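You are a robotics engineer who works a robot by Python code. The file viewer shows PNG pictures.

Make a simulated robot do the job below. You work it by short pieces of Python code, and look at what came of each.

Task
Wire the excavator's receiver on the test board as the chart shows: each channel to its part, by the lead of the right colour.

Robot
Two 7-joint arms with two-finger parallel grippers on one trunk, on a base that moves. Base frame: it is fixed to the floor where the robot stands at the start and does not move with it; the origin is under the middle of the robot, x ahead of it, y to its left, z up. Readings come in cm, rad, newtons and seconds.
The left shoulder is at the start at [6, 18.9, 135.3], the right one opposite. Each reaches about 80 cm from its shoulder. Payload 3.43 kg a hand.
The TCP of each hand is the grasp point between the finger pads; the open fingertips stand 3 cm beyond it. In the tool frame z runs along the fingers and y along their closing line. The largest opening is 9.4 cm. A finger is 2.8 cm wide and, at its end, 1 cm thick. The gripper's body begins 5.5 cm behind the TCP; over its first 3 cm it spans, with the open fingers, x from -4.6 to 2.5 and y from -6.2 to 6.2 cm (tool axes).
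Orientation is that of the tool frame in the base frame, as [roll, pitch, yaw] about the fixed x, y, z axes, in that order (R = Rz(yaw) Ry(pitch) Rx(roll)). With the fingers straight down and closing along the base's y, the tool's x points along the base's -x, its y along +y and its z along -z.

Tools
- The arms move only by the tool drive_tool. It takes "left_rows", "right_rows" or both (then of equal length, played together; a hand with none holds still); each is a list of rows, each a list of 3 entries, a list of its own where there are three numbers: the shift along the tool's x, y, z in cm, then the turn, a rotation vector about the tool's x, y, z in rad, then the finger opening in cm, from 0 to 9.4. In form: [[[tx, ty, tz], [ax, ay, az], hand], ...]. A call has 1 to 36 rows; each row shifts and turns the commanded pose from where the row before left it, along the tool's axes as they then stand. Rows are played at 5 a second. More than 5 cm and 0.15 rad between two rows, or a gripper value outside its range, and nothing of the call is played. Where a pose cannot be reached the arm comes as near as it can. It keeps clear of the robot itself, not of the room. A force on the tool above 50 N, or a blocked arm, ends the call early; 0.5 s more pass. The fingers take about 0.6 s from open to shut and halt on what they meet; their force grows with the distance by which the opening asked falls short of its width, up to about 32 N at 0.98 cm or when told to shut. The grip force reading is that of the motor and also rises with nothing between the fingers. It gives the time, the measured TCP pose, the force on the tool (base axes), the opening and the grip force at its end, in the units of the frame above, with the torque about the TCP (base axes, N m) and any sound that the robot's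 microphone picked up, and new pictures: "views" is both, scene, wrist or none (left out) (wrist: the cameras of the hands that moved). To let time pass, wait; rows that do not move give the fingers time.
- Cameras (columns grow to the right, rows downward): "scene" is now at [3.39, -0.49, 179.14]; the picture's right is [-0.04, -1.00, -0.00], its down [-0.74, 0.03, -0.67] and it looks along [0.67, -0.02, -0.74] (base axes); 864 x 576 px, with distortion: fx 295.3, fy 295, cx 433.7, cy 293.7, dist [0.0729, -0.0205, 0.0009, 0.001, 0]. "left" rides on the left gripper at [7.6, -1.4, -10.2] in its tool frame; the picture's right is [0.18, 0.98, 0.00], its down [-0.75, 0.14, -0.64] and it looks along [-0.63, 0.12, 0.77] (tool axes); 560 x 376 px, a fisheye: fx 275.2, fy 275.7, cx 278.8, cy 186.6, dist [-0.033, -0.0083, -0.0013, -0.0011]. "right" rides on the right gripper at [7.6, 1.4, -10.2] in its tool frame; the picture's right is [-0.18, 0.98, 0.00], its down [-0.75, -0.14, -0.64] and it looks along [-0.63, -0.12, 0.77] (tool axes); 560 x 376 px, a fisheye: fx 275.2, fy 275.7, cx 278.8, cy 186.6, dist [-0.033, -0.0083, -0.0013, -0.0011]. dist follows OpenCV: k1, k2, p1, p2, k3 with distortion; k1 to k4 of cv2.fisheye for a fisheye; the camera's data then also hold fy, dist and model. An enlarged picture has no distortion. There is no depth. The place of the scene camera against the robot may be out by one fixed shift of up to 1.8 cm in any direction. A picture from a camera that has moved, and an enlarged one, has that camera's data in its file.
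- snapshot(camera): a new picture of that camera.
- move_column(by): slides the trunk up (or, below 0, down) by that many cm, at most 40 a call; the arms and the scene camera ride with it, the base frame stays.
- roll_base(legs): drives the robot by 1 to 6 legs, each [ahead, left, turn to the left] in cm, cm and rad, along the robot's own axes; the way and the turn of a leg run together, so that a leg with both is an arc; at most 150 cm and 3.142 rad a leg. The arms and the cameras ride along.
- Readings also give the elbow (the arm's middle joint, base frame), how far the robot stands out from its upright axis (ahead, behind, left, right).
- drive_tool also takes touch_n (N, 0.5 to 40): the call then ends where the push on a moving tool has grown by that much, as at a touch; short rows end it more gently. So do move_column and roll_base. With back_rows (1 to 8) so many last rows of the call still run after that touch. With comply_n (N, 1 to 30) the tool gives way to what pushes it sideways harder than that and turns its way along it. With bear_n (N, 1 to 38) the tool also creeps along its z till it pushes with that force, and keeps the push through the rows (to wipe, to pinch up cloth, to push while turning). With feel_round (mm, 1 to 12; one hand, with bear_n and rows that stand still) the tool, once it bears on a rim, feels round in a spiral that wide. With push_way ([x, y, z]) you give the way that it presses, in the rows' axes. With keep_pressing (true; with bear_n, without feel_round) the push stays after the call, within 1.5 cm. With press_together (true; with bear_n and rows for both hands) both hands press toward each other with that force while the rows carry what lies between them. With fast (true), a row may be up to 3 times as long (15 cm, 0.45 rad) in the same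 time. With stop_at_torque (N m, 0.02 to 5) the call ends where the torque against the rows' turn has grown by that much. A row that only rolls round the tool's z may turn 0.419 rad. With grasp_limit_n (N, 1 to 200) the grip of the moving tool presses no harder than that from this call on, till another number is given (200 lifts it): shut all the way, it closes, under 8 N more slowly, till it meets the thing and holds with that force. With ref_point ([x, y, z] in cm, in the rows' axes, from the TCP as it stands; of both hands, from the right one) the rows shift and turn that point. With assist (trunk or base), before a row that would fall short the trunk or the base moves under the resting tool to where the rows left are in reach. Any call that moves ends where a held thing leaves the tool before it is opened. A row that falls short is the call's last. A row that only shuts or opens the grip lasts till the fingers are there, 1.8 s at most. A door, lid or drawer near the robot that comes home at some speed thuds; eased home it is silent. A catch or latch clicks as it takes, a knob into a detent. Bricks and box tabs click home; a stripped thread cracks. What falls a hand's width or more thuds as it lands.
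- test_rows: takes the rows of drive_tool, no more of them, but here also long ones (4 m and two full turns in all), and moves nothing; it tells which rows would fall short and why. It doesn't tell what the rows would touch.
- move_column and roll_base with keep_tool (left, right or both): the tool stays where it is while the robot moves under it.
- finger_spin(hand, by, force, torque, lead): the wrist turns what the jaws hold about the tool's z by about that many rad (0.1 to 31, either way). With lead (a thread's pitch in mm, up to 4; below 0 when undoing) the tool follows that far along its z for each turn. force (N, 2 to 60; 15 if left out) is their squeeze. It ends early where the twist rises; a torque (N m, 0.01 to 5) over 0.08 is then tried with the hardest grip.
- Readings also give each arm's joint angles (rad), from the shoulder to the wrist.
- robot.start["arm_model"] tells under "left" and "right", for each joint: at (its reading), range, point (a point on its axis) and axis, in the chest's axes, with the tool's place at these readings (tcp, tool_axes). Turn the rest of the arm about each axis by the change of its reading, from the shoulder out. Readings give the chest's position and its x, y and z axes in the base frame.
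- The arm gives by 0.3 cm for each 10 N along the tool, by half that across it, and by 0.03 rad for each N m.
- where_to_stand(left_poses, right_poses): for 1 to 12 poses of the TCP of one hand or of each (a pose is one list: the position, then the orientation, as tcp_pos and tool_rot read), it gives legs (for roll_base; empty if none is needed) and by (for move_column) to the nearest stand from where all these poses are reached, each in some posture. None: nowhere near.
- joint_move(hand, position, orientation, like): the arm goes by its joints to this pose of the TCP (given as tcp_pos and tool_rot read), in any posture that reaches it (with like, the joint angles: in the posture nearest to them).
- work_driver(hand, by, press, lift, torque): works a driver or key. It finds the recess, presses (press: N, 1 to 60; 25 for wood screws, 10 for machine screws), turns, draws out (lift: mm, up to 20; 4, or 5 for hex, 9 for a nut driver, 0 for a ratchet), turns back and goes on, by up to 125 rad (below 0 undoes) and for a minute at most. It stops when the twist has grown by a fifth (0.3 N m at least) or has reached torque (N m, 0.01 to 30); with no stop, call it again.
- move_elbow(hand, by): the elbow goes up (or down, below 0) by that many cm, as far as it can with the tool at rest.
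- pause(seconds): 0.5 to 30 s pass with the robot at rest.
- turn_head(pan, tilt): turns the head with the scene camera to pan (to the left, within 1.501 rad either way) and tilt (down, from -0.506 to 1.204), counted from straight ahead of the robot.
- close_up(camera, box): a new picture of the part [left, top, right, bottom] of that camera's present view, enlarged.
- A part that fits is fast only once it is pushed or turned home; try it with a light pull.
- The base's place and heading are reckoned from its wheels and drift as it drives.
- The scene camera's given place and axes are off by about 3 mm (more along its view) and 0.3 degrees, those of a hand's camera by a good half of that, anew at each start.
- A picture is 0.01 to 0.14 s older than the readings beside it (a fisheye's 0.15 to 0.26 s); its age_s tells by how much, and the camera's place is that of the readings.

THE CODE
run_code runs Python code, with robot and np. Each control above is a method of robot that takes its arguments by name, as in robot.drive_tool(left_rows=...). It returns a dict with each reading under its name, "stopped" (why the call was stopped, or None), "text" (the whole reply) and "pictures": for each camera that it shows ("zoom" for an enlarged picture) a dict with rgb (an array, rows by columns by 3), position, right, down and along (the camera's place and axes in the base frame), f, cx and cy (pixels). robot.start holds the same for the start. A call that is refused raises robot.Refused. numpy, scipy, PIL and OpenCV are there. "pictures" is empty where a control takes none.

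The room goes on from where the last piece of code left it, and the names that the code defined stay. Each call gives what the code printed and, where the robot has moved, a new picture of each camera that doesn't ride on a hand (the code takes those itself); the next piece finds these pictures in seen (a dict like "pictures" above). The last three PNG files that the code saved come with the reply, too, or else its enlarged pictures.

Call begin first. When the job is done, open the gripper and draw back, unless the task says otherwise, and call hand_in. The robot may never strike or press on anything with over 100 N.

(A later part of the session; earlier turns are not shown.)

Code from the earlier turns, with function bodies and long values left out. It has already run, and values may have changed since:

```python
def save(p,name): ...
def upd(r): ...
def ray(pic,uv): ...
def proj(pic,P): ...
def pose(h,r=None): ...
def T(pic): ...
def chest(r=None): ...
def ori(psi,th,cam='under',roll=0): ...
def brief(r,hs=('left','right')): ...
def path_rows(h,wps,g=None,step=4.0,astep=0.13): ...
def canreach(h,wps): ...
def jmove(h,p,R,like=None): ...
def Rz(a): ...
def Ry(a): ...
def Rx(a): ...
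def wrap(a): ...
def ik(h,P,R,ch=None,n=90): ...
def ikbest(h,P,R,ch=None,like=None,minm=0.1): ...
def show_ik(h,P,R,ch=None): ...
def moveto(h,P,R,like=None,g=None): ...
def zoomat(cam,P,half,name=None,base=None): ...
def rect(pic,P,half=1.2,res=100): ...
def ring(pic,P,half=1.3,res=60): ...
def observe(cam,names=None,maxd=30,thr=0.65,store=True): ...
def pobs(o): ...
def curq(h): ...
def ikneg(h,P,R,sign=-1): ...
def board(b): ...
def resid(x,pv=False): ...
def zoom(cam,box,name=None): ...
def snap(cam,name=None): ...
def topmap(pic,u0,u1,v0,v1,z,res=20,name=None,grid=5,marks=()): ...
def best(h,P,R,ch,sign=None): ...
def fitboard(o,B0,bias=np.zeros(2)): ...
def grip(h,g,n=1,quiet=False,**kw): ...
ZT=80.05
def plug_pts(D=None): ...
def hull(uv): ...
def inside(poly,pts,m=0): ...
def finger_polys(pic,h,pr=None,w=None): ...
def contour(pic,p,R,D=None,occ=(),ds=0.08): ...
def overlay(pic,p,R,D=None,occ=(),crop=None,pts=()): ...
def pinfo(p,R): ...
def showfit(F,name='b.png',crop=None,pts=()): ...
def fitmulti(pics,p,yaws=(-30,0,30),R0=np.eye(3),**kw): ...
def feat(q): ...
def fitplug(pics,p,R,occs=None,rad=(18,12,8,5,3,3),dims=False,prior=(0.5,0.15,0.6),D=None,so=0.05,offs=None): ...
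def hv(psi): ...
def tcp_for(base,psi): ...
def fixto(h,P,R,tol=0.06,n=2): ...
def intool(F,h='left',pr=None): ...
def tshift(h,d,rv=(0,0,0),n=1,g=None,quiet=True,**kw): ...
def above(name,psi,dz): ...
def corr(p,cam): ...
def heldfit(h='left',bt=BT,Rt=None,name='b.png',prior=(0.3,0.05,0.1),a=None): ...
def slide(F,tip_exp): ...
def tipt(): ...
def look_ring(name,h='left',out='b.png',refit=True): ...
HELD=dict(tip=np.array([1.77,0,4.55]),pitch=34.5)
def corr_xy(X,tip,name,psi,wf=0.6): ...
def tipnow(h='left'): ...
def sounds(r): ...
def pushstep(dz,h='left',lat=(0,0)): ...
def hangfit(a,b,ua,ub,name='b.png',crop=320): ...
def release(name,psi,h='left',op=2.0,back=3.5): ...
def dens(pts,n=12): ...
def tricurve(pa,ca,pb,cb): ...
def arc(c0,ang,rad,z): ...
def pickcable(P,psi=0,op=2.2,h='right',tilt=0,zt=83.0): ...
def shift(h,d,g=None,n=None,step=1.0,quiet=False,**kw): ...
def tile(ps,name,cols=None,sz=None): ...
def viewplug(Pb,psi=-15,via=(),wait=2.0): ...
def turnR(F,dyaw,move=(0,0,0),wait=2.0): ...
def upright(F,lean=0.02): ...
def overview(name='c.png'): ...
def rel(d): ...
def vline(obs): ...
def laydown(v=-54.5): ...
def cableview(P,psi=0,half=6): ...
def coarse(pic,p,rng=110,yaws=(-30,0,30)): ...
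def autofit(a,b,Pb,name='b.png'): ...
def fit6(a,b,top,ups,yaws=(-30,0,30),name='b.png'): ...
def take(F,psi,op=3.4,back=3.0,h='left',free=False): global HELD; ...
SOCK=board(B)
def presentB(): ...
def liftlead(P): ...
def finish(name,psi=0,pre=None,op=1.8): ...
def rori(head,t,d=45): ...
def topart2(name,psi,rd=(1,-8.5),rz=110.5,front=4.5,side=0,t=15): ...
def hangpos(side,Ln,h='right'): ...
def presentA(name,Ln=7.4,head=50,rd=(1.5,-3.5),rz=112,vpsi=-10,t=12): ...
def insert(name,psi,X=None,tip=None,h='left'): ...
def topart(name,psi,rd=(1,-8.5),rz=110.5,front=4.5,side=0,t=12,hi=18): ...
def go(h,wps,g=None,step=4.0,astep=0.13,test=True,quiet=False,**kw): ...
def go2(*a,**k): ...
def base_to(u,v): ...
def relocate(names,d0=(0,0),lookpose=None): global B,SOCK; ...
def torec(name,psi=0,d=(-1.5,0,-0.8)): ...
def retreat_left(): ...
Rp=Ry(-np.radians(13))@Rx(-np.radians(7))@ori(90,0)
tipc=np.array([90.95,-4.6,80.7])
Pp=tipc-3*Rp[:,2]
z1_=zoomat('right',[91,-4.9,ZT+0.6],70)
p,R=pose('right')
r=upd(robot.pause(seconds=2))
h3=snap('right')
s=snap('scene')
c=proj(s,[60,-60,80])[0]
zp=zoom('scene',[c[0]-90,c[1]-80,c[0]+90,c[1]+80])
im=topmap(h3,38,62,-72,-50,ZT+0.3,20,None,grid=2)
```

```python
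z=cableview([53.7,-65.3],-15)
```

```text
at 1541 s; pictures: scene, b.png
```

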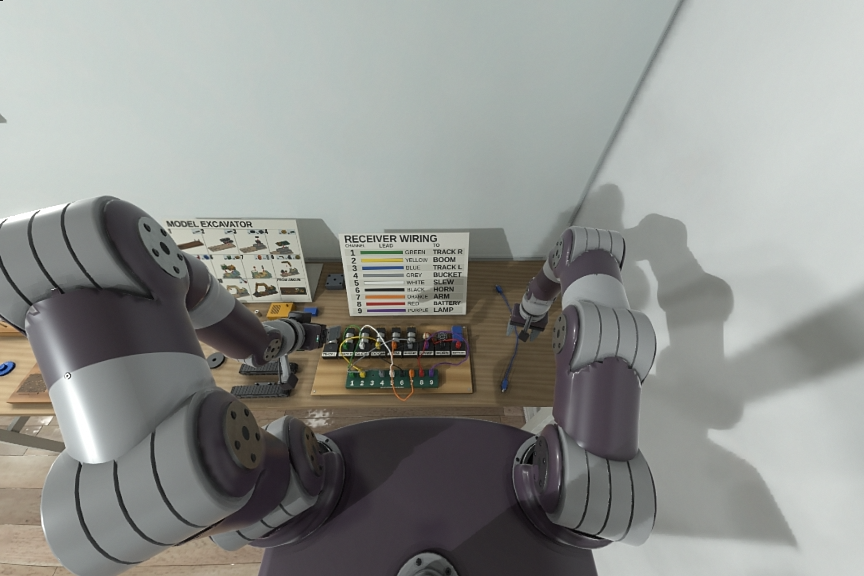

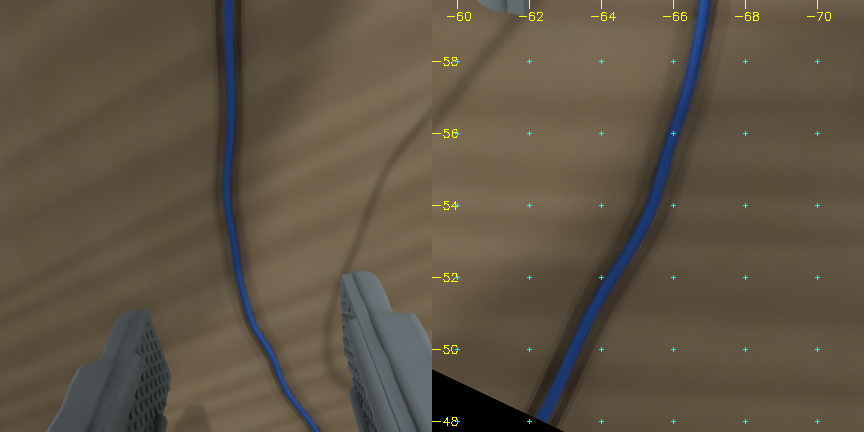

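```python
a0,b0=pickcable([53.7,-65.25],-24,op=2.4)
r=upd(robot.move_column(by=140-chest()[0][2],touch_n=4))
r=go('right',[([57,-64,108],ori(-10,4)),([58,-62,122],ori(0,6))],step=1.5,touch_n=4,quiet=True)
r=go('right',[([61,-60,133],rori(90,22,10))],step=1.2,astep=0.08,quiet=True)
upd(robot.pause(seconds=1.5))
base_to(9,-8)
r=go('right',[([61,-14,133],rori(90,24,20)),([57,1.5,131],rori(90,24,35))],step=1.2,quiet=True)
base_to(5.5,-8)
r=upd(robot.move_column(by=134-chest()[0][2]))
r=go('right',[([53.5,2,121.5],rori(90,12,35))],step=1.0,astep=0.06)
s=snap('scene');z=overview('a.png')
im=topmap(z,40,64,-30,4,SOCK['r1'][2],18,None,grid=0,marks=list(SOCK.values()));tile([z,im],'a.png',sz=432)
```

```text
['stopped in row 8 (right hand): the force on the tool changed by as muc']
touch z 83.06 width 0.16
width 0.16
base [  9.26  -8.4  139.58] yaw -0.010
base [  5.28  -8.12 139.79] yaw -0.011
t=1585.5 stopped=None
 right p=[ 53.49   1.95 121.44] z=[ 0.17  0.12 -0.98] x=[ 0.01 -0.99 -0.12] F=[1.05 0.24 1.1 ] w=0.16 gf=31.5 q=[-0.61  0.64  0.16  1.42  0.01  0.7  -0.98]
at 1586 s; pictures: scene, a.png
```

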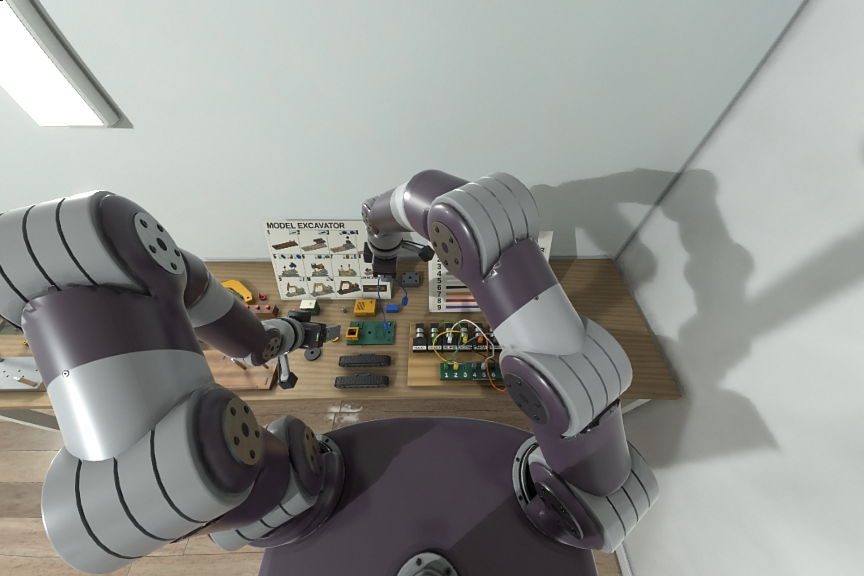

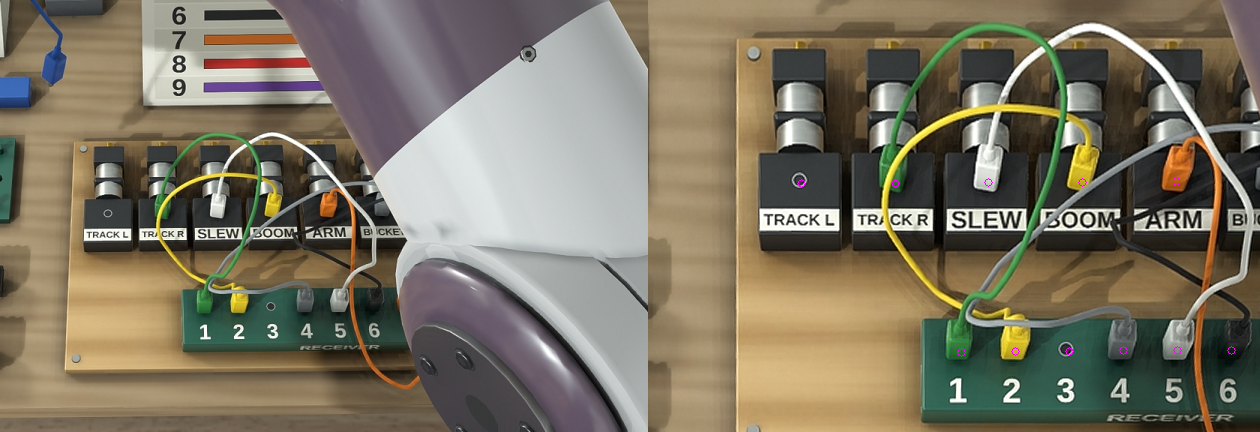

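```python
relocate(['r3','TRACK L'],(0.15,0.15),[([42,-4,101],ori(-20,18)),([40,-14,101],ori(-5,18))])
g1=zoomat('left',SOCK['r3']+[0,0,3],80)
r=go('left',[([42,4,103],ori(-20,35))],g=6,quiet=True)
Pb=hangpos(-1,23.6)
a,b=viewplug(Pb,-15)
F=autofit(a,b,Pb)
save(g1,'a.png')
```

```text
{'r3': ([-0.03, 0.03], 0.93), 'TRACK L': ([0.06, -0.03], 0.93)}
{'r3': ([0.05, 0.07], 0.93), 'TRACK L': ([0.07, -0.01], 0.96)}
{'r3': ([0.17, 0.01], 0.93)}
refined by [0.0977, 0.0214, 0.0001] B [ 44.82 -25.2   83.45   0.01]
t=1595.3 stopped=None
 left p=[47.08  7.8  97.68] z=[ 0.56 -0.15 -0.82] x=[-0.79  0.21 -0.57] F=[-0.71  0.38 -0.7 ] w=6.00 gf=0.1 q=[ 0.01  0.37  1.44  1.34 -0.25 -0.61 -0.01]
tri [54.06  5.41 95.11] [0.024, 0.024] | base [54.05  5.41 92.61] up [0.   0.01 1.  ] tilt 0.5 yaw 14.5 [0.93, 0.82] [-0.01 -0.05 -0.  ]
at 1597 s; pictures: scene, b.png, a.png
```

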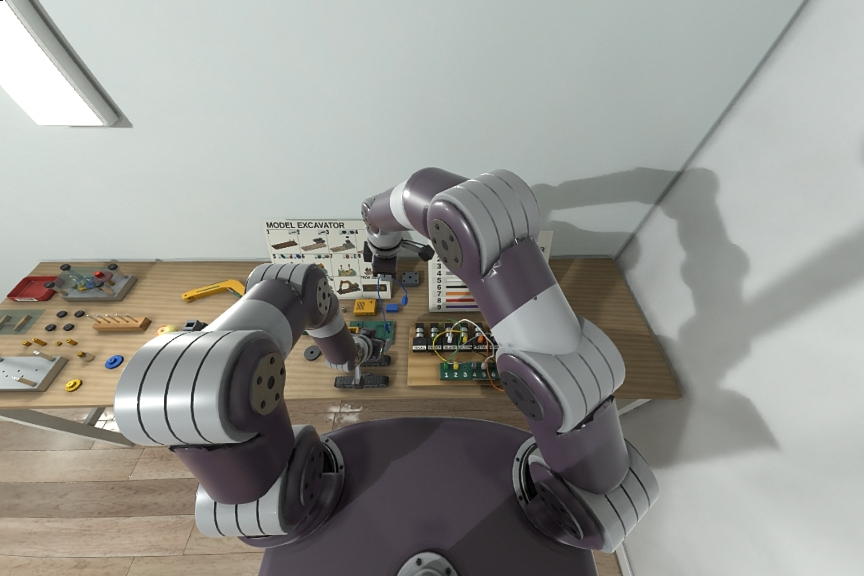

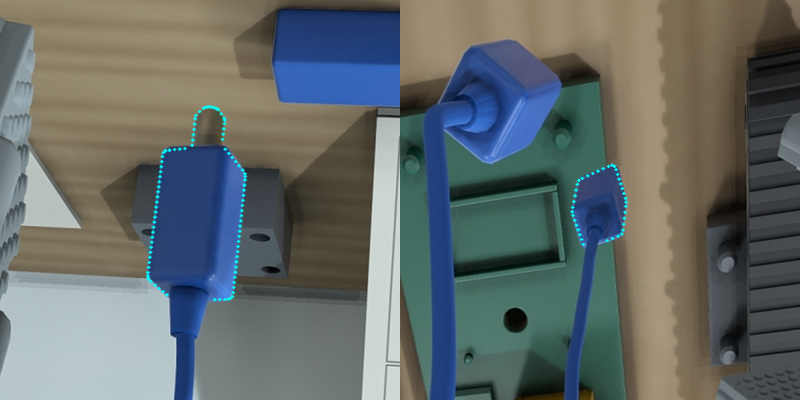

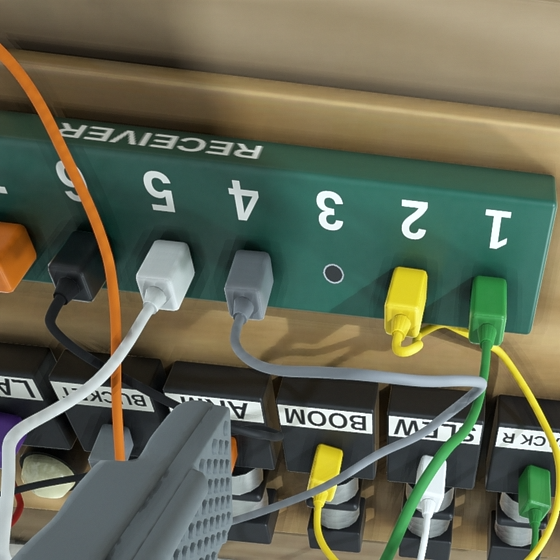

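```python
print(F)
print(pose('left'), pose('right'))
```

```text
{'p': array([54.05,  5.41, 92.61]), 'R': array([[ 0.97, -0.25,  0.  ],
       [ 0.25,  0.97,  0.01],
       [-0.  , -0.01,  1.  ]]), 'q': [0.93, 0.82], 'D': {'w': 0.6, 'L': 2.5, 'rc': 0.1, 'pr': 0.27, 'pl': 1.0}, 'offs': array([[ 0.  ,  0.  ,  0.  ],
       [-0.01, -0.05, -0.  ]]), 'pics': [{'position': array([ 35.14,   9.39, 101.83]), 'right': array([ 0.11,  0.99, -0.1 ]), 'down': array([0.27, 0.07, 0.96]), 'along': array([ 0.96, -0.13, -0.26]), 'f': 1160.6, 'cx': 325.9, 'cy': 439.4, 'age_s': 0.209, 'rgb': array([[[ 39,  42,  45],
        [ 43,  47,  49],
        [ 41,  45,  48],
        ...,
        [ 52, 104,  91],
        [ 51, 104,  90],
        [ 51, 104,  90]],

       [[ 42,  45,  48],
        [ 42,  44,  47],
        [ 42,  45,  48],
        ...,
        [ 51, 104,  91],
        [ 53, 106,  92],
        [ 52, 105,  91]],

       [[ 42,  45,  49],
        [ 43,  45,  49],
        [ 43,  47,  49],
        ...,
        [ 52, 106,  92],
        [ 51, 104,  89],
        [ 53, 106,  91]],

       ...,

       [[ 41,  37,  37],
        [ 39,  36,  36],
        [ 38,  36,  35],
        ...,
        [ 82,  96,  92],
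        [119, 129, 127],
        [194, 203, 200]],

       [[ 40,  37,  36],
        [ 41,  39,  37],
        [ 39,  38,  36],
        ...,
        [ 75,  91,  87],
        [ 97, 109, 105],
        [156, 165, 163]],

       [[ 39,  37,  35],
        [ 40,  38,  36],
        [ 40,  39,  38],
        ...,
        [ 72,  91,  87],
        [ 82,  96,  92],
        [107, 118, 114]]], shape=(560, 560, 3), dtype=uint8), 'T': True, 'C': True, 'cam': 'left', 'pose': (array([47.08,  7.77, 97.68]), array([[-0.79,  0.25,  0.56],
       [ 0.21,  0.97, -0.14],
       [-0.58,  0.01, -0.82]]))}, {'position': array([ 50.73,  -6.69, 130.25]), 'right': array([-0.97,  0.19, -0.14]), 'down': array([0.02, 0.67, 0.74]), 'along': array([ 0.24,  0.72, -0.66]), 'f': 1113.6, 'cx': 118.7, 'cy': 941.3, 'age_s': 0.211, 'rgb': array([[[130, 105,  70],
        [128, 103,  69],
        [125,  99,  66],
        ...,
        [164, 147, 121],
        [164, 146, 120],
        [166, 147, 120]],

       [[133, 106,  71],
        [131, 104,  70],
        [128, 102,  68],
        ...,
        [164, 146, 120],
        [164, 146, 120],
        [165, 146, 120]],

       [[133, 106,  70],
        [133, 106,  71],
        [128, 102,  68],
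        ...,
        [162, 145, 119],
        [163, 146, 119],
        [164, 145, 118]],

       ...,

       [[ 75,  72,  66],
        [ 76,  73,  68],
        [ 77,  76,  71],
        ...,
        [ 60,  59,  62],
        [ 60,  59,  62],
        [ 60,  59,  62]],

       [[ 76,  78,  78],
        [ 76,  77,  77],
        [ 78,  77,  74],
        ...,
        [ 61,  59,  62],
        [ 60,  58,  61],
        [ 60,  58,  61]],

       [[ 76,  79,  79],
        [ 76,  77,  77],
        [ 89,  86,  80],
        ...,
        [ 60,  59,  61],
        [ 61,  59,  61],
        [ 61,  58,  61]]], shape=(560, 560, 3), dtype=uint8), 'T': True, 'C': True, 'cam': 'right', 'pose': (array([ 53.7 ,   1.91, 121.38]), array([[ 0.01, -0.99,  0.17],
       [-0.99,  0.01,  0.12],
       [-0.12, -0.17, -0.98]]))}], 'occs': [[array([[105.96,  82.38],
       [ 92.2 , 283.15],
       [ 55.93, 409.08],
       [-45.13, 394.6 ],
       [-50.01, 172.46],
       [  7.6 ,  64.97]]), array([[  86.58,  195.05],
       [  73.3 ,  411.57],
       [ -51.21,  874.66],
       [-285.72,  852.27],
       [-354.73,  604.57],
       [ -91.2 ,  165.65]]), array([[734.84, 302.23],
       [641.31, 492.98],
       [551.86, 480.16],
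       [522.94, 350.58],
       [589.23, 167.95],
       [676.52, 183.4 ]]), array([[1012.29,  766.9 ],
       [ 827.17,  958.52],
       [ 632.25,  939.91],
       [ 536.12,  477.9 ],
       [ 615.64,  282.52],
       [ 769.58,  307.98]]), array([[ -67.2 , 2045.76],
       [-148.79, 2361.99],
       [-193.11, 2467.26],
       [-405.36, 2353.87],
       [-301.88, 2026.61],
       [-254.92, 1960.21]]), array([[-134.83, 2328.82],
       [-349.46, 3164.67],
       [-461.69, 3478.45],
       [-709.87, 3296.74],
       [-416.26, 2371.67],
       [-329.55, 2230.16]]), array([[-107.62, 2131.72],
       [-199.82, 2483.2 ],
       [-252.73, 2608.88],
       [-482.4 , 2479.6 ],
       [-363.93, 2114.36],
       [-308.93, 2036.58]]), array([[-191.45, 2463.32],
       [-444.41, 3430.14],
       [-588.37, 3832.67],
       [-864.16, 3609.16],
       [-508.85, 2522.77],
       [-403.21, 2350.37]])], [array([[605.55, 239.98],
       [588.27, 289.47],
       [504.79, 300.57],
       [439.16, 263.46],
       [451.67, 214.16],
       [534.98, 206.12]]), array([[794.2 , 306.78],
       [755.26, 387.77],
       [667.84, 404.05],
       [502.23, 309.1 ],
       [525.61, 231.21],
       [611.82, 222.05]]), array([[512.4 , 506.65],
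       [500.12, 541.83],
       [427.4 , 558.45],
       [375.17, 515.71],
       [384.11, 480.46],
       [456.62, 466.31]]), array([[653.3 , 599.81],
       [626.99, 654.52],
       [551.23, 676.33],
       [423.8 , 570.47],
       [440.07, 516.25],
       [514.61, 500.35]]), array([[141.53, 954.26],
       [ 50.57, 966.86],
       [ -6.51, 773.18],
       [ 11.9 , 661.  ],
       [100.57, 645.78],
       [138.49, 829.96]]), array([[ 176.25, 1403.52],
       [ -27.24, 1422.07],
       [-135.16, 1223.45],
       [ -42.13,  778.88],
       [ 115.76,  753.62],
       [ 157.53,  952.04]]), array([[247.3 , 939.6 ],
       [154.32, 952.48],
       [112.09, 754.2 ],
       [113.04, 643.64],
       [203.64, 628.1 ],
       [230.16, 816.06]]), array([[ 359.07, 1386.86],
       [ 147.82, 1406.11],
       [  79.15, 1199.09],
       [  93.79,  757.13],
       [ 256.34,  731.12],
       [ 340.25, 1169.42]])]], 'yaw': np.float64(14.472716469994985)}
(array([47.07,  7.77, 97.69]), array([[-0.79,  0.26,  0.56],
       [ 0.21,  0.97, -0.14],
       [-0.58,  0.01, -0.82]])) (array([ 53.6 ,   1.89, 121.43]), array([[ 0.01, -0.99,  0.17],
       [-0.99,  0.01,  0.12],
       [-0.12, -0.17, -0.98]]))
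at 1597 s; pictures: none, as the robot has not moved
```

```python
im0=take(upright(F,0.01),12)
print(pose('left'))
```

```text
pre-grasp mono [ 1.01 -0.24  3.52] stereo [ 0.83 -0.15  3.7 ] [0.76]
width 1.21 gf 31.4
in tool base [1.01 0.01 3.6 ] tip [1.54 0.   4.45] pitch 32.5 side 0.2 [0.91]
{'tip': array([1.55, 0.  , 4.42]), 'pitch': np.float64(34.58884614023016)}
(array([52.81,  5.07, 96.15]), array([[-0.81, -0.21,  0.56],
       [-0.17,  0.98,  0.12],
       [-0.57,  0.01, -0.82]]))
at 1603 s; pictures: scene, b.png
```

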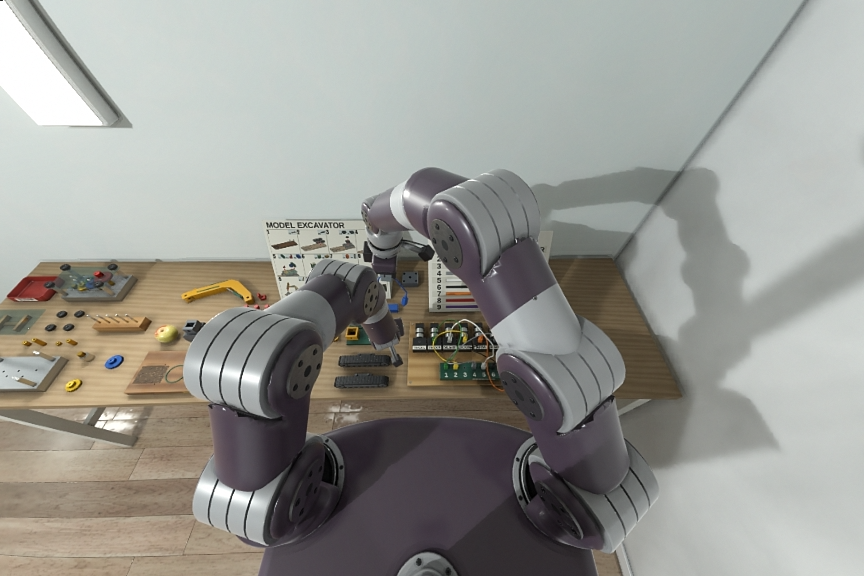

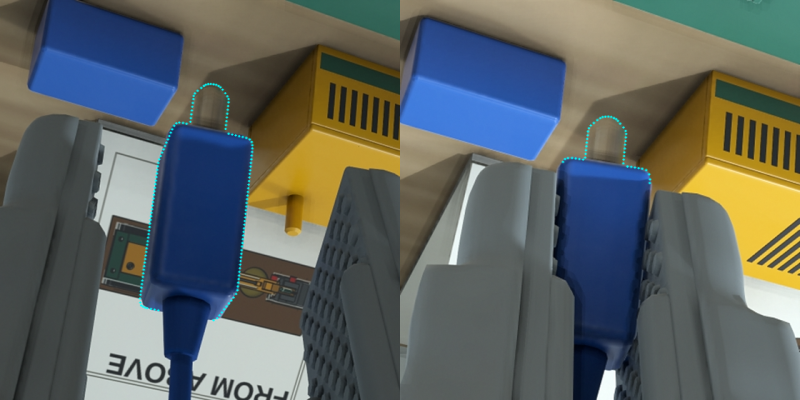

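```python
HELD['pitch']=33.8
psi=-10
P,Rr=above('TRACK L',psi,0.7);print(P,{k:np.round(v,1).tolist() for k,v in SOCK.items()})
go2((P+[-3,5,4],Rr),(np.array([54.5,2.0,114.5]),rori(90,12,35)),step=1.2,quiet=True,touch_n=4)
upd(robot.pause(seconds=0.8))
a=snap('left');b=snap('right');save(a,'a.png');save(b,'c.png')
save(zoomat('scene',[50,-10,90],70),'b.png')
```

```text
[52.92 -4.14 88.69] {'r1': [44.7, -13.2, 83.4], 'TRACK L': [54.1, -4.3, 83.4], 'r2': [44.8, -16.2, 83.4], 'TRACK R': [54.1, -9.5, 83.4], 'r3': [44.8, -19.2, 83.4], 'SLEW': [54.1, -14.7, 83.4], 'r4': [44.8, -22.2, 83.4], 'BOOM': [54.2, -19.9, 83.4], 'r5': [44.8, -25.2, 83.4], 'ARM': [54.2, -25.1, 83.4], 'r6': [44.8, -28.2, 83.4], 'BUCKET': [54.3, -30.3, 83.4], 'r7': [44.9, -31.2, 83.4], 'LAMP': [54.3, -35.5, 83.4], 'r8': [44.9, -34.2, 83.4], 'HORN': [54.3, -40.7, 83.4], 'r9': [44.9, -37.2, 83.4], 'BATTERY': [54.4, -45.9, 83.4]}
at 1607 s; pictures: scene, a.png, c.png, b.png
```

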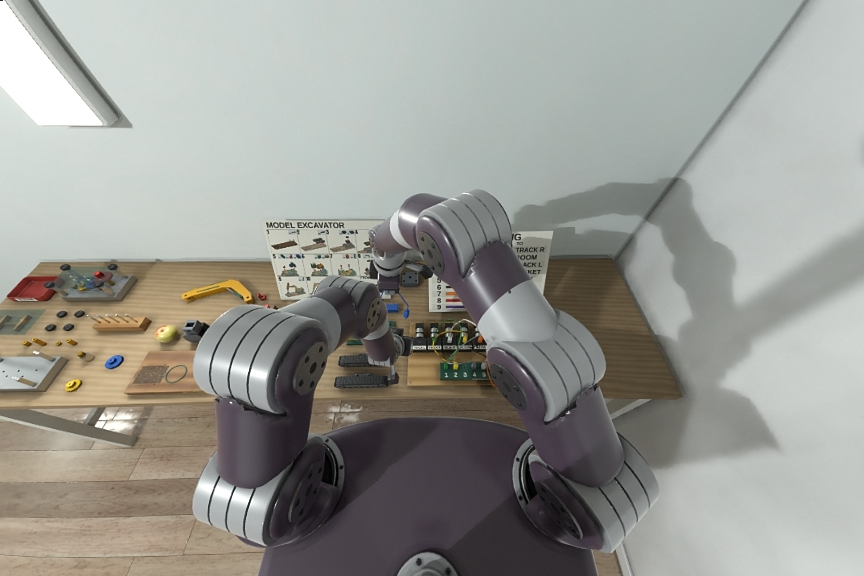

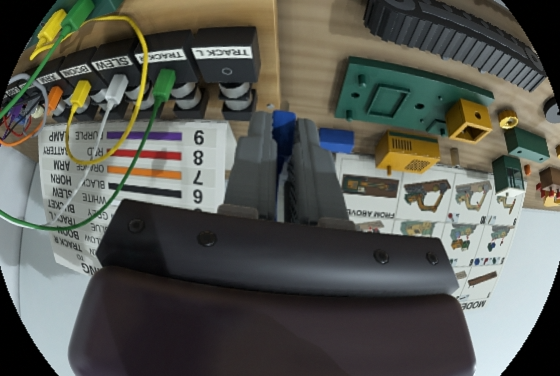

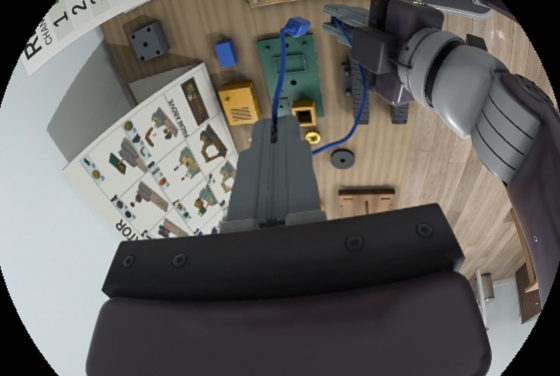

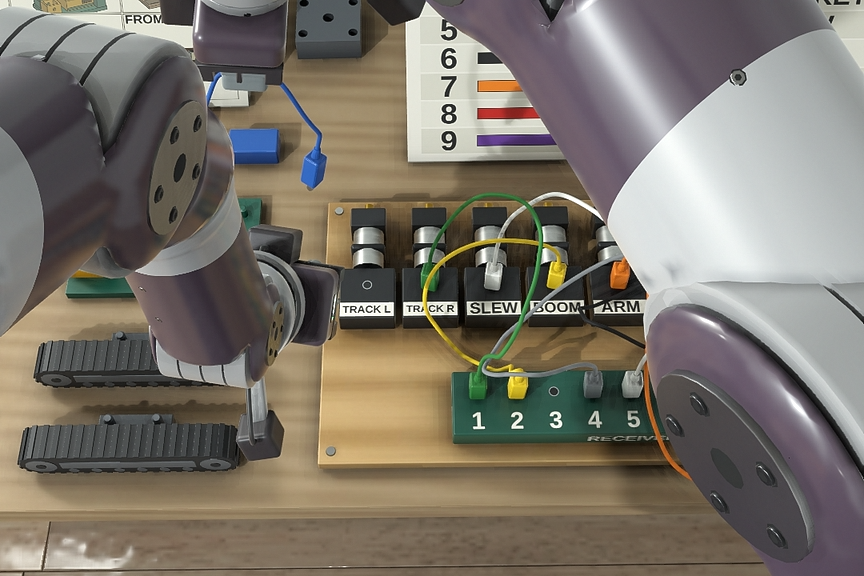

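```python
go2((P+[-1.5,2.5,0.5],Rr),(np.array([55.5,0.0,111.2]),None),step=1.0,quiet=True,touch_n=3)
go2((P,Rr),(np.array([56.0,-1.5,110.5]),None),step=0.7,quiet=True,touch_n=3)
upd(robot.pause(seconds=0.6))
X,sc,tip,a,im=look_ring('TRACK L',out='b.png')
save(snap('right'),'c.png')
```

```text
in tool base [ 1.04 -0.    3.6 ] tip [1.59 0.01 4.43] pitch 33.6 side -0.4 [0.6]
ring [54.06 -4.4  83.45] score 0.88 ring-model [-0.02 -0.06  0.  ] tip [54.18 -4.32 83.88] ring-tip [-0.12 -0.08 -0.44]
at 1612 s; pictures: scene, b.png, c.png
```

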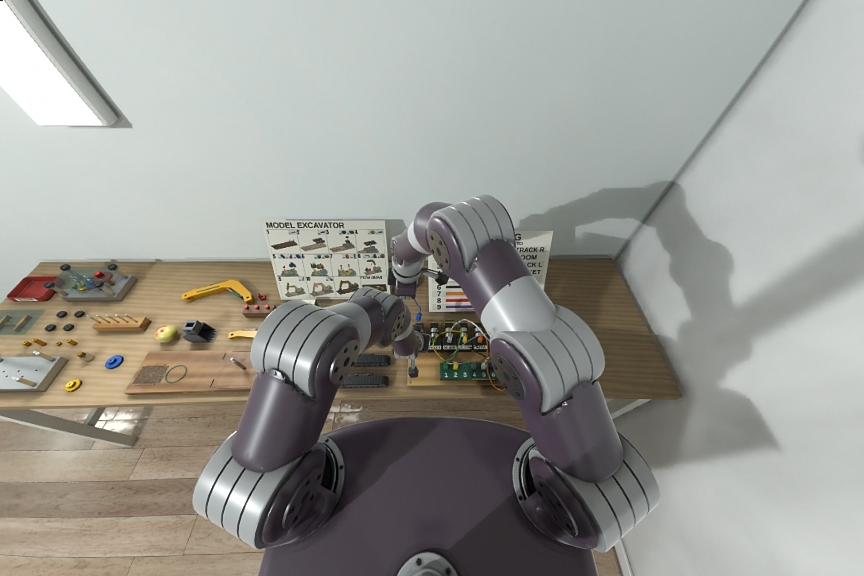

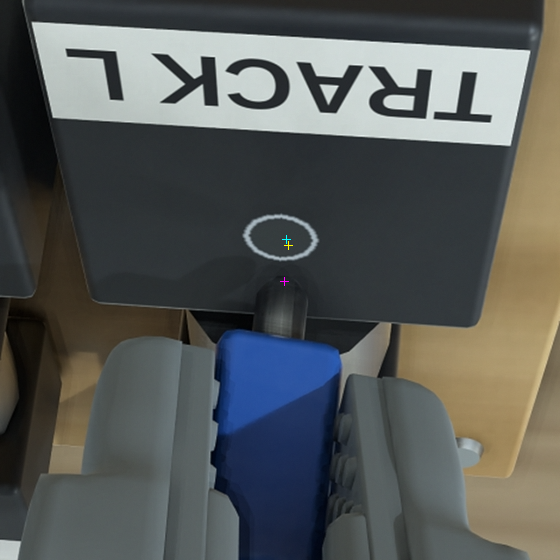

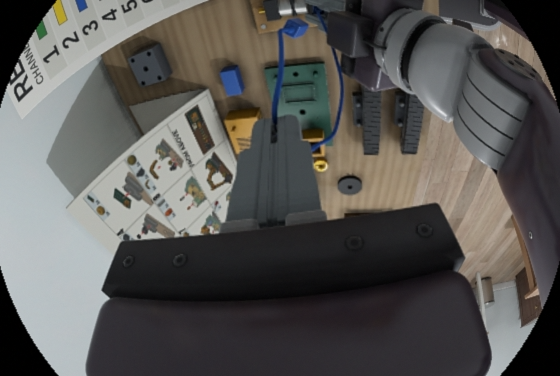

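```python
ok,ims=insert('TRACK L',psi,X,tip)
if ok:
    a=release('TRACK L',psi)
    tile(ims+[a],'b.png',sz=330)
    save(snap('right'),'c.png')
```

```text
ring [54.18 -4.41 83.45] score 0.94 ring-model [ 0.1  -0.07  0.  ] tip [54.03 -4.38 84.14] ring-tip [ 0.15 -0.03 -0.69]
  depth:force 0.21:1.1 | 0.19:2.3 | 0.46:4.8 | 0.46:7.3 | 0.72:6.5 | 0.97:6.8 ['heard: snap'] | 1.04:11.2 | 1.05:16.9 lateral [-2.62  1.3 ]
TRACK L HOME
at 1627 s; pictures: scene, b.png, c.png
```

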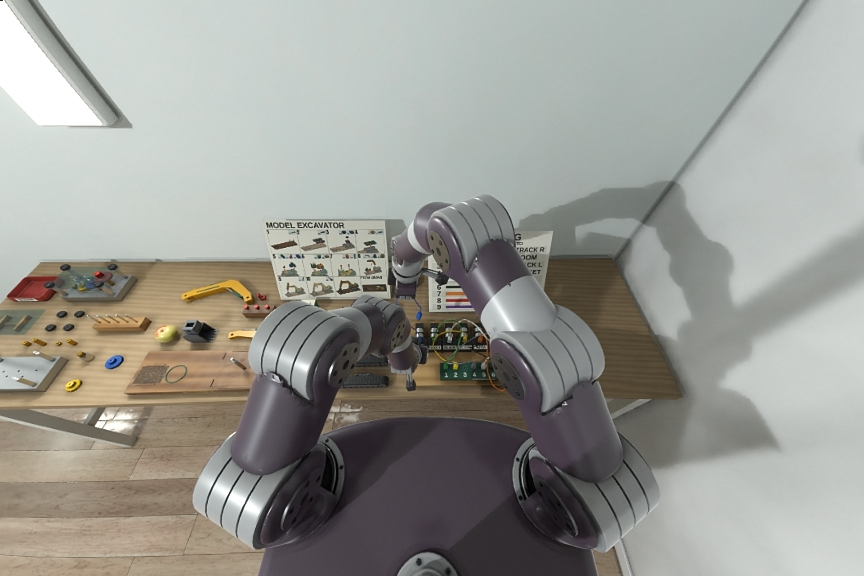

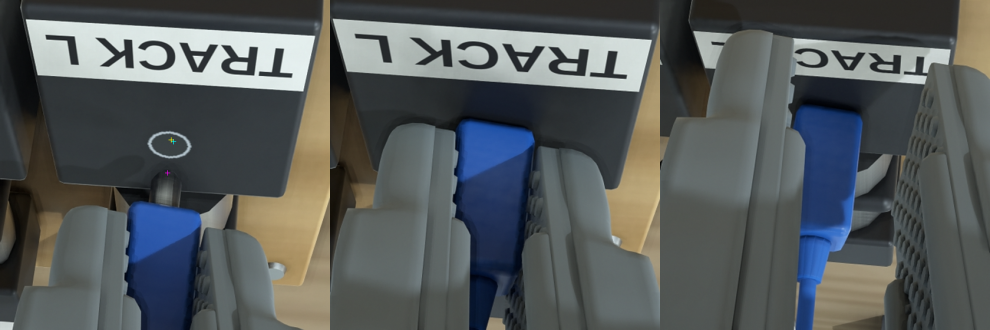

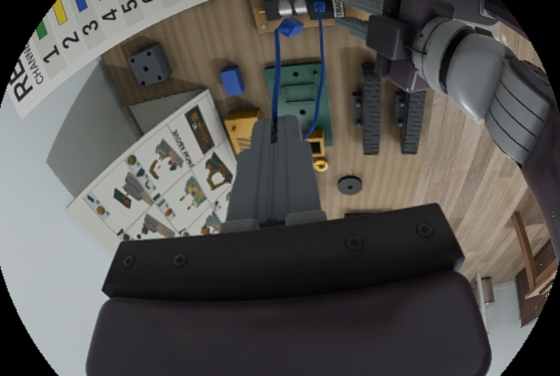

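```python
print(pose('left')[0],pose('right')[0],hangpos(1,8.5))
```

```text
[49.58 -3.58 87.66] [ 55.82  -1.5  110.29] [56.34 -4.62 96.07]
at 1627 s; pictures: none, as the robot has not moved
```

```python
pl=pose('left')[0]
go('left',[(pl+[-2,2,2],None),(pl+[-6,6,8],None),(pl+[-7.5,7,11],None)],step=1.2,touch_n=3,quiet=True)
go('right',[([53.0,1.5,109.5],rori(45,12,35))],step=0.8,astep=0.07,touch_n=2.5,quiet=True)
upd(robot.pause(seconds=1.0))
Pb=hangpos(1,8.5);print(Pb,pose('left')[0])
a=snap('left');b=snap('right');tile([a,b],'a.png',sz=500) if False else None
save(a,'a.png');save(b,'c.png');save(zoomat('scene',[50,-5,95],70),'b.png')
```

```text
[51.17 -0.74 95.05] [41.91  3.41 98.74]
at 1638 s; pictures: scene, a.png, c.png, b.png
```

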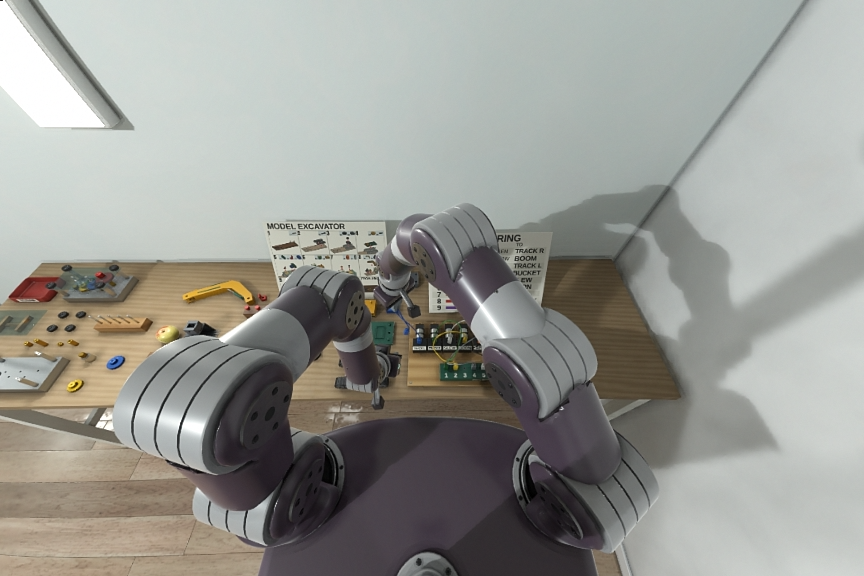

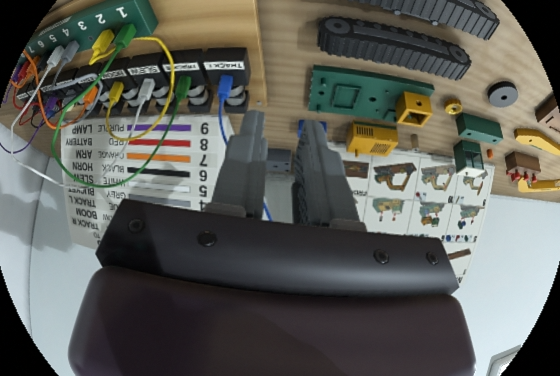

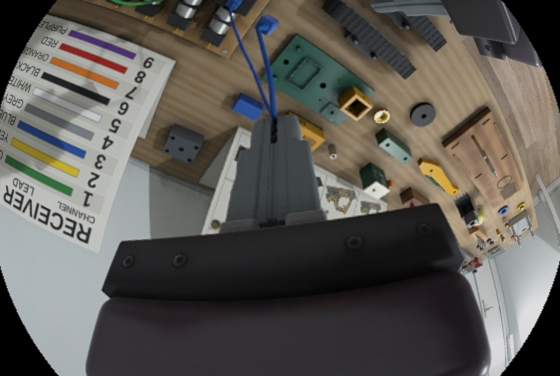

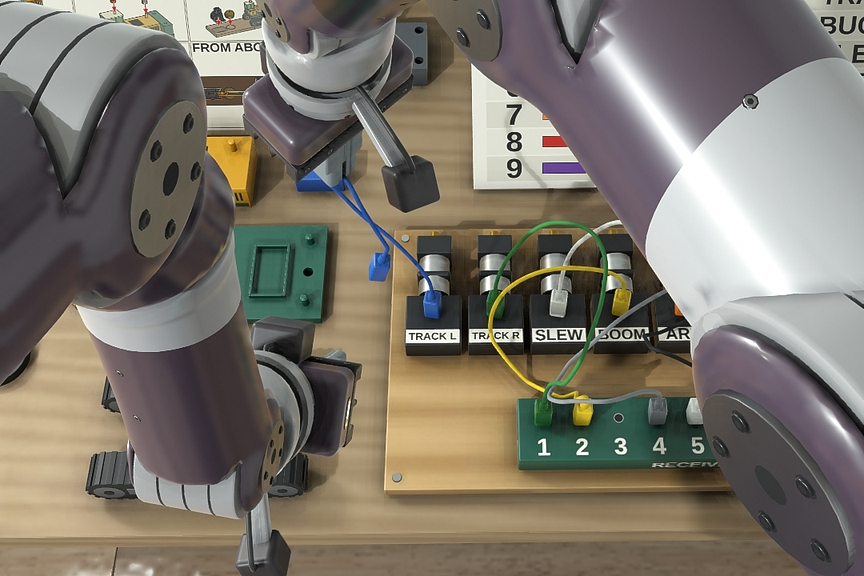

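```python
Pb=np.array([50.5,-0.5,97.0])
a,b=viewplug(Pb,-10,wait=1.5)
```

```text
t=1638.5 stopped=None
 left p=[ 43.38   0.74 101.39] z=[ 0.57 -0.1  -0.82] x=[-0.81  0.14 -0.58] F=[-0.17  0.39  0.2 ] w=5.99 gf=0.0 q=[-0.36  0.2   1.43  1.54  0.19 -0.65  0.01]
at 1640 s; pictures: scene, b.png
```

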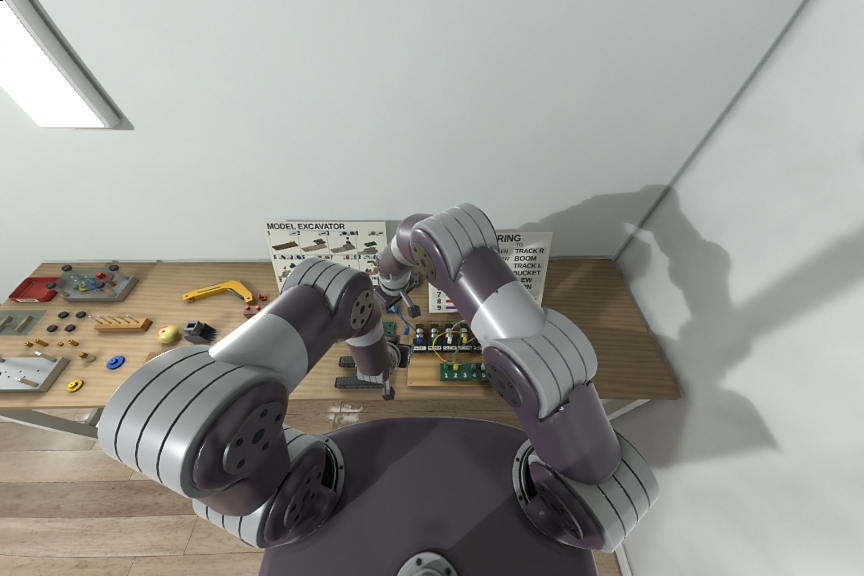

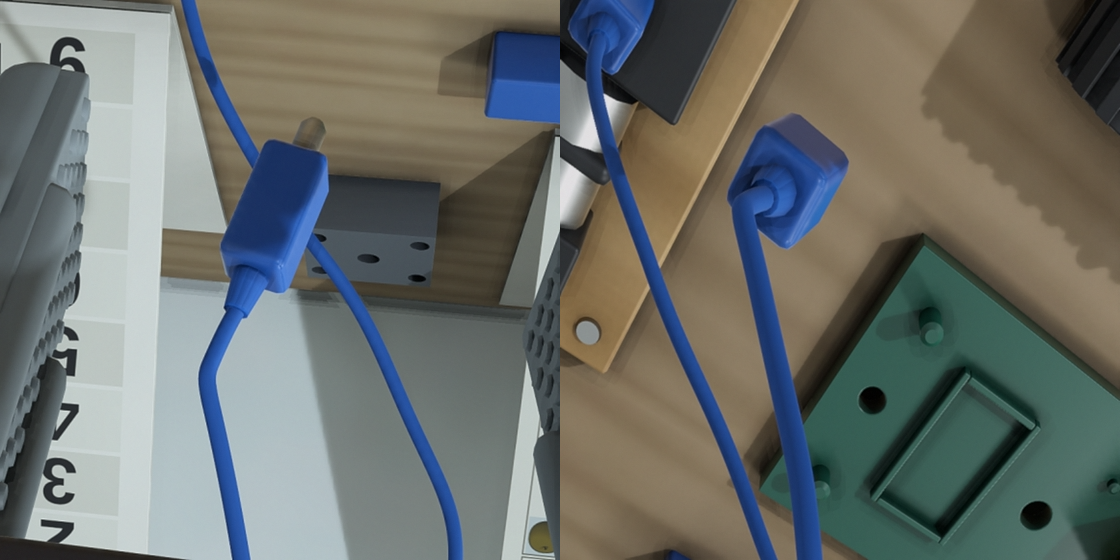

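```python
def tri2(a,ua,b,ub):
    A=np.zeros((3,3));B_=np.zeros(3)
    for q,u in ((a,ua),(b,ub)):
        d=ray(q,np.array(u,float))[0];M=np.eye(3)-np.outer(d,d);A+=M;B_+=M@q['position']
    return np.linalg.solve(A,B_)
top=tri2(a,(254,268),b,(220,196));print(top)
F=fit6(a,b,top,[(0.0,-0.3,1),(0.15,-0.3,1),(-0.15,-0.3,1),(0.3,-0.3,1)])
print(F['R'],F['yaw'])
```

```text
[51.46 -1.13 97.15]
base [51.44 -0.61 94.88] up [-0.04 -0.25  0.97] tilt 14.7 yaw 4.3 [0.86, 0.87] [0.1  0.03 0.08]
[[ 1.   -0.09 -0.04]
 [ 0.07  0.97 -0.25]
 [ 0.06  0.25  0.97]] 4.305257440582167
at 1640 s; pictures: b.png
```

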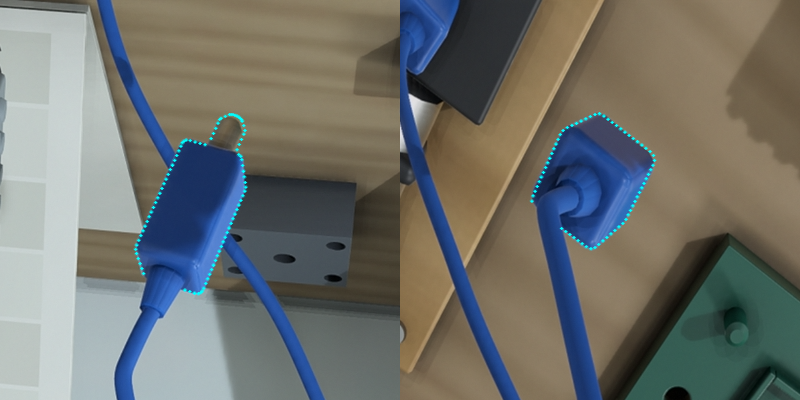

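```python
im0=take(F,4,free=True)
print(pose('left'))
```

```text
pre-grasp mono [ 1.1  -0.33  3.62] stereo [ 1.08 -0.12  3.63] [0.74]
width 1.19 gf 32.2
in tool base [ 1.08 -0.    3.62] tip [ 1.6  -0.01  4.48] pitch 30.9 side 0.4 [0.92]
{'tip': array([ 1.61, -0.02,  4.44]), 'pitch': np.float64(34.82887959400189)}
(array([50.16, -1.58, 98.31]), array([[-0.79, -0.08,  0.6 ],
       [ 0.08,  0.97,  0.24],
       [-0.6 ,  0.24, -0.76]]))
at 1645 s; pictures: scene, b.png
```

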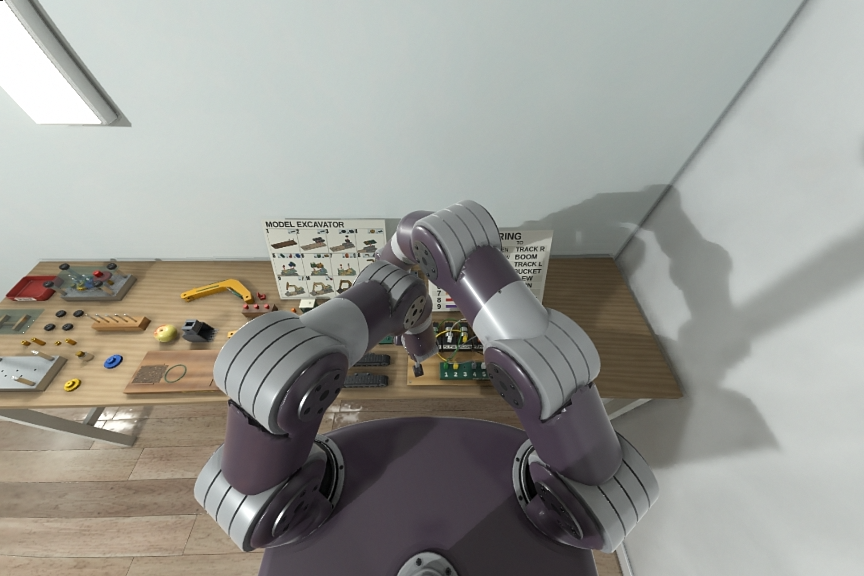

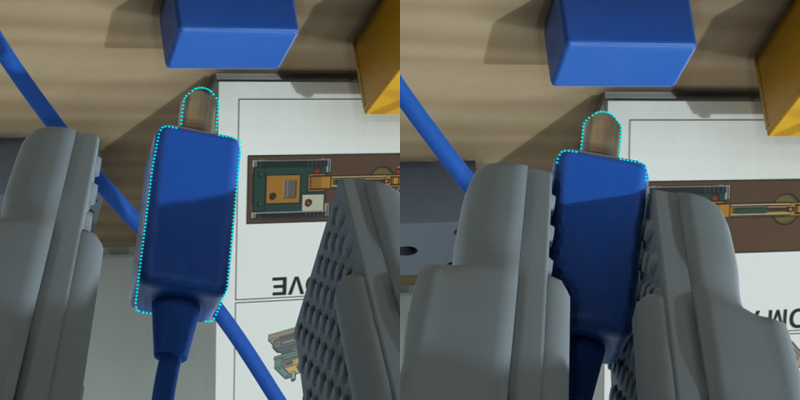

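```python
HELD['pitch']=33.0
pl,Rl=pose('left');pr,Rr0=pose('right');d=np.array([-3,-1,-1.0])
go2((pl+d,ori(0,33)),(pr+d,None),quiet=True,touch_n=4,step=1.0)
grip('right',2.5,n=2,quiet=True)
p=pose('right')[0]
go('right',[(p+[1.5,-0.5,4],None),(p+[2,-3,9],None),(rel([47,-22,120]),ori(0,0))],step=2,quiet=True,touch_n=4)
upd(robot.pause(seconds=0.6))
save(snap('left'),'a.png');save(snap('right'),'c.png');save(zoomat('scene',[48,-12,92],70),'b.png')
```

```text
at 1664 s; pictures: scene, a.png, c.png, b.png
```

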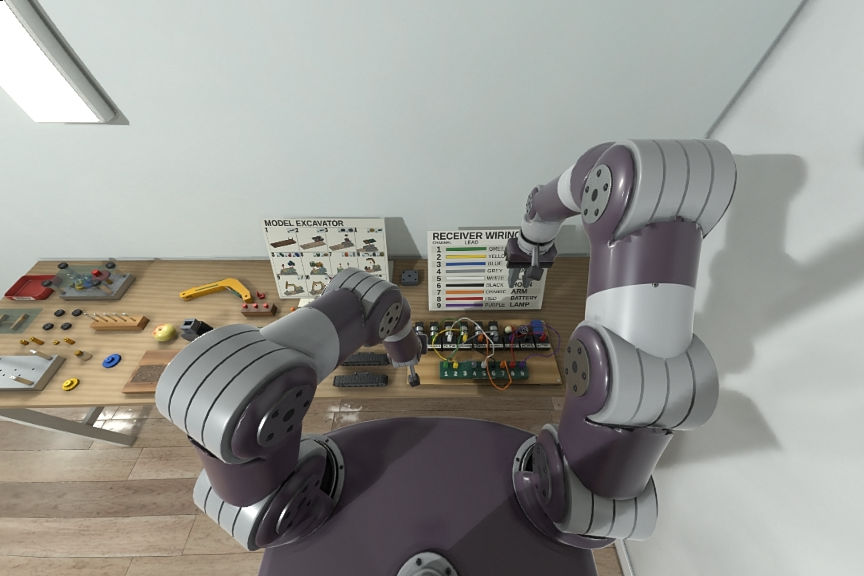

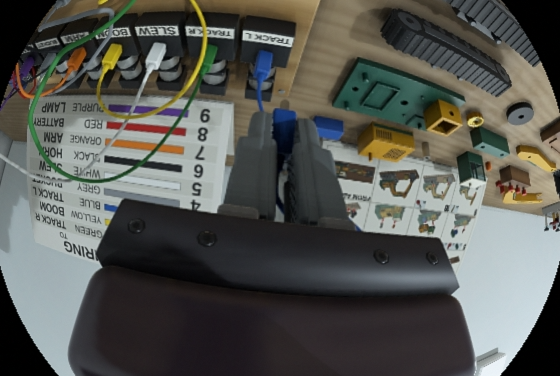

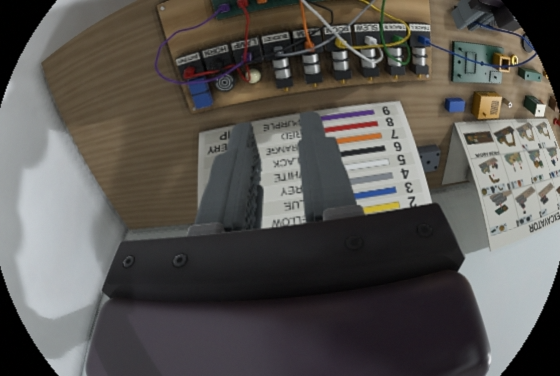

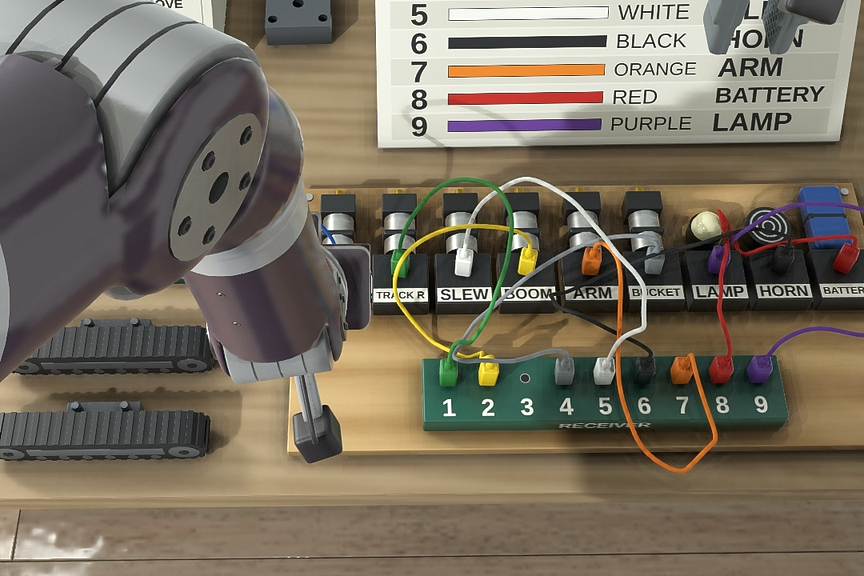

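```python
P,Rr=above('r3',0,0.7);print(P)
go('left',[([40.0,-4,97],Rr),([38.8,-12,96],Rr),([39.0,P[1],93.5],Rr),(P+[-4.3,0,0.4],Rr)],step=1.0,touch_n=4,quiet=True)
upd(robot.pause(seconds=0.8))
save(snap('left'),'a.png');save(zoomat('right',[48,-14,88],110),'c.png');save(zoomat('left',SOCK['r3']+[0,0,1.5],80),'b.png')
```

```text
[ 43.71 -19.19  88.75]
at 1677 s; pictures: scene, a.png, c.png, b.png
```

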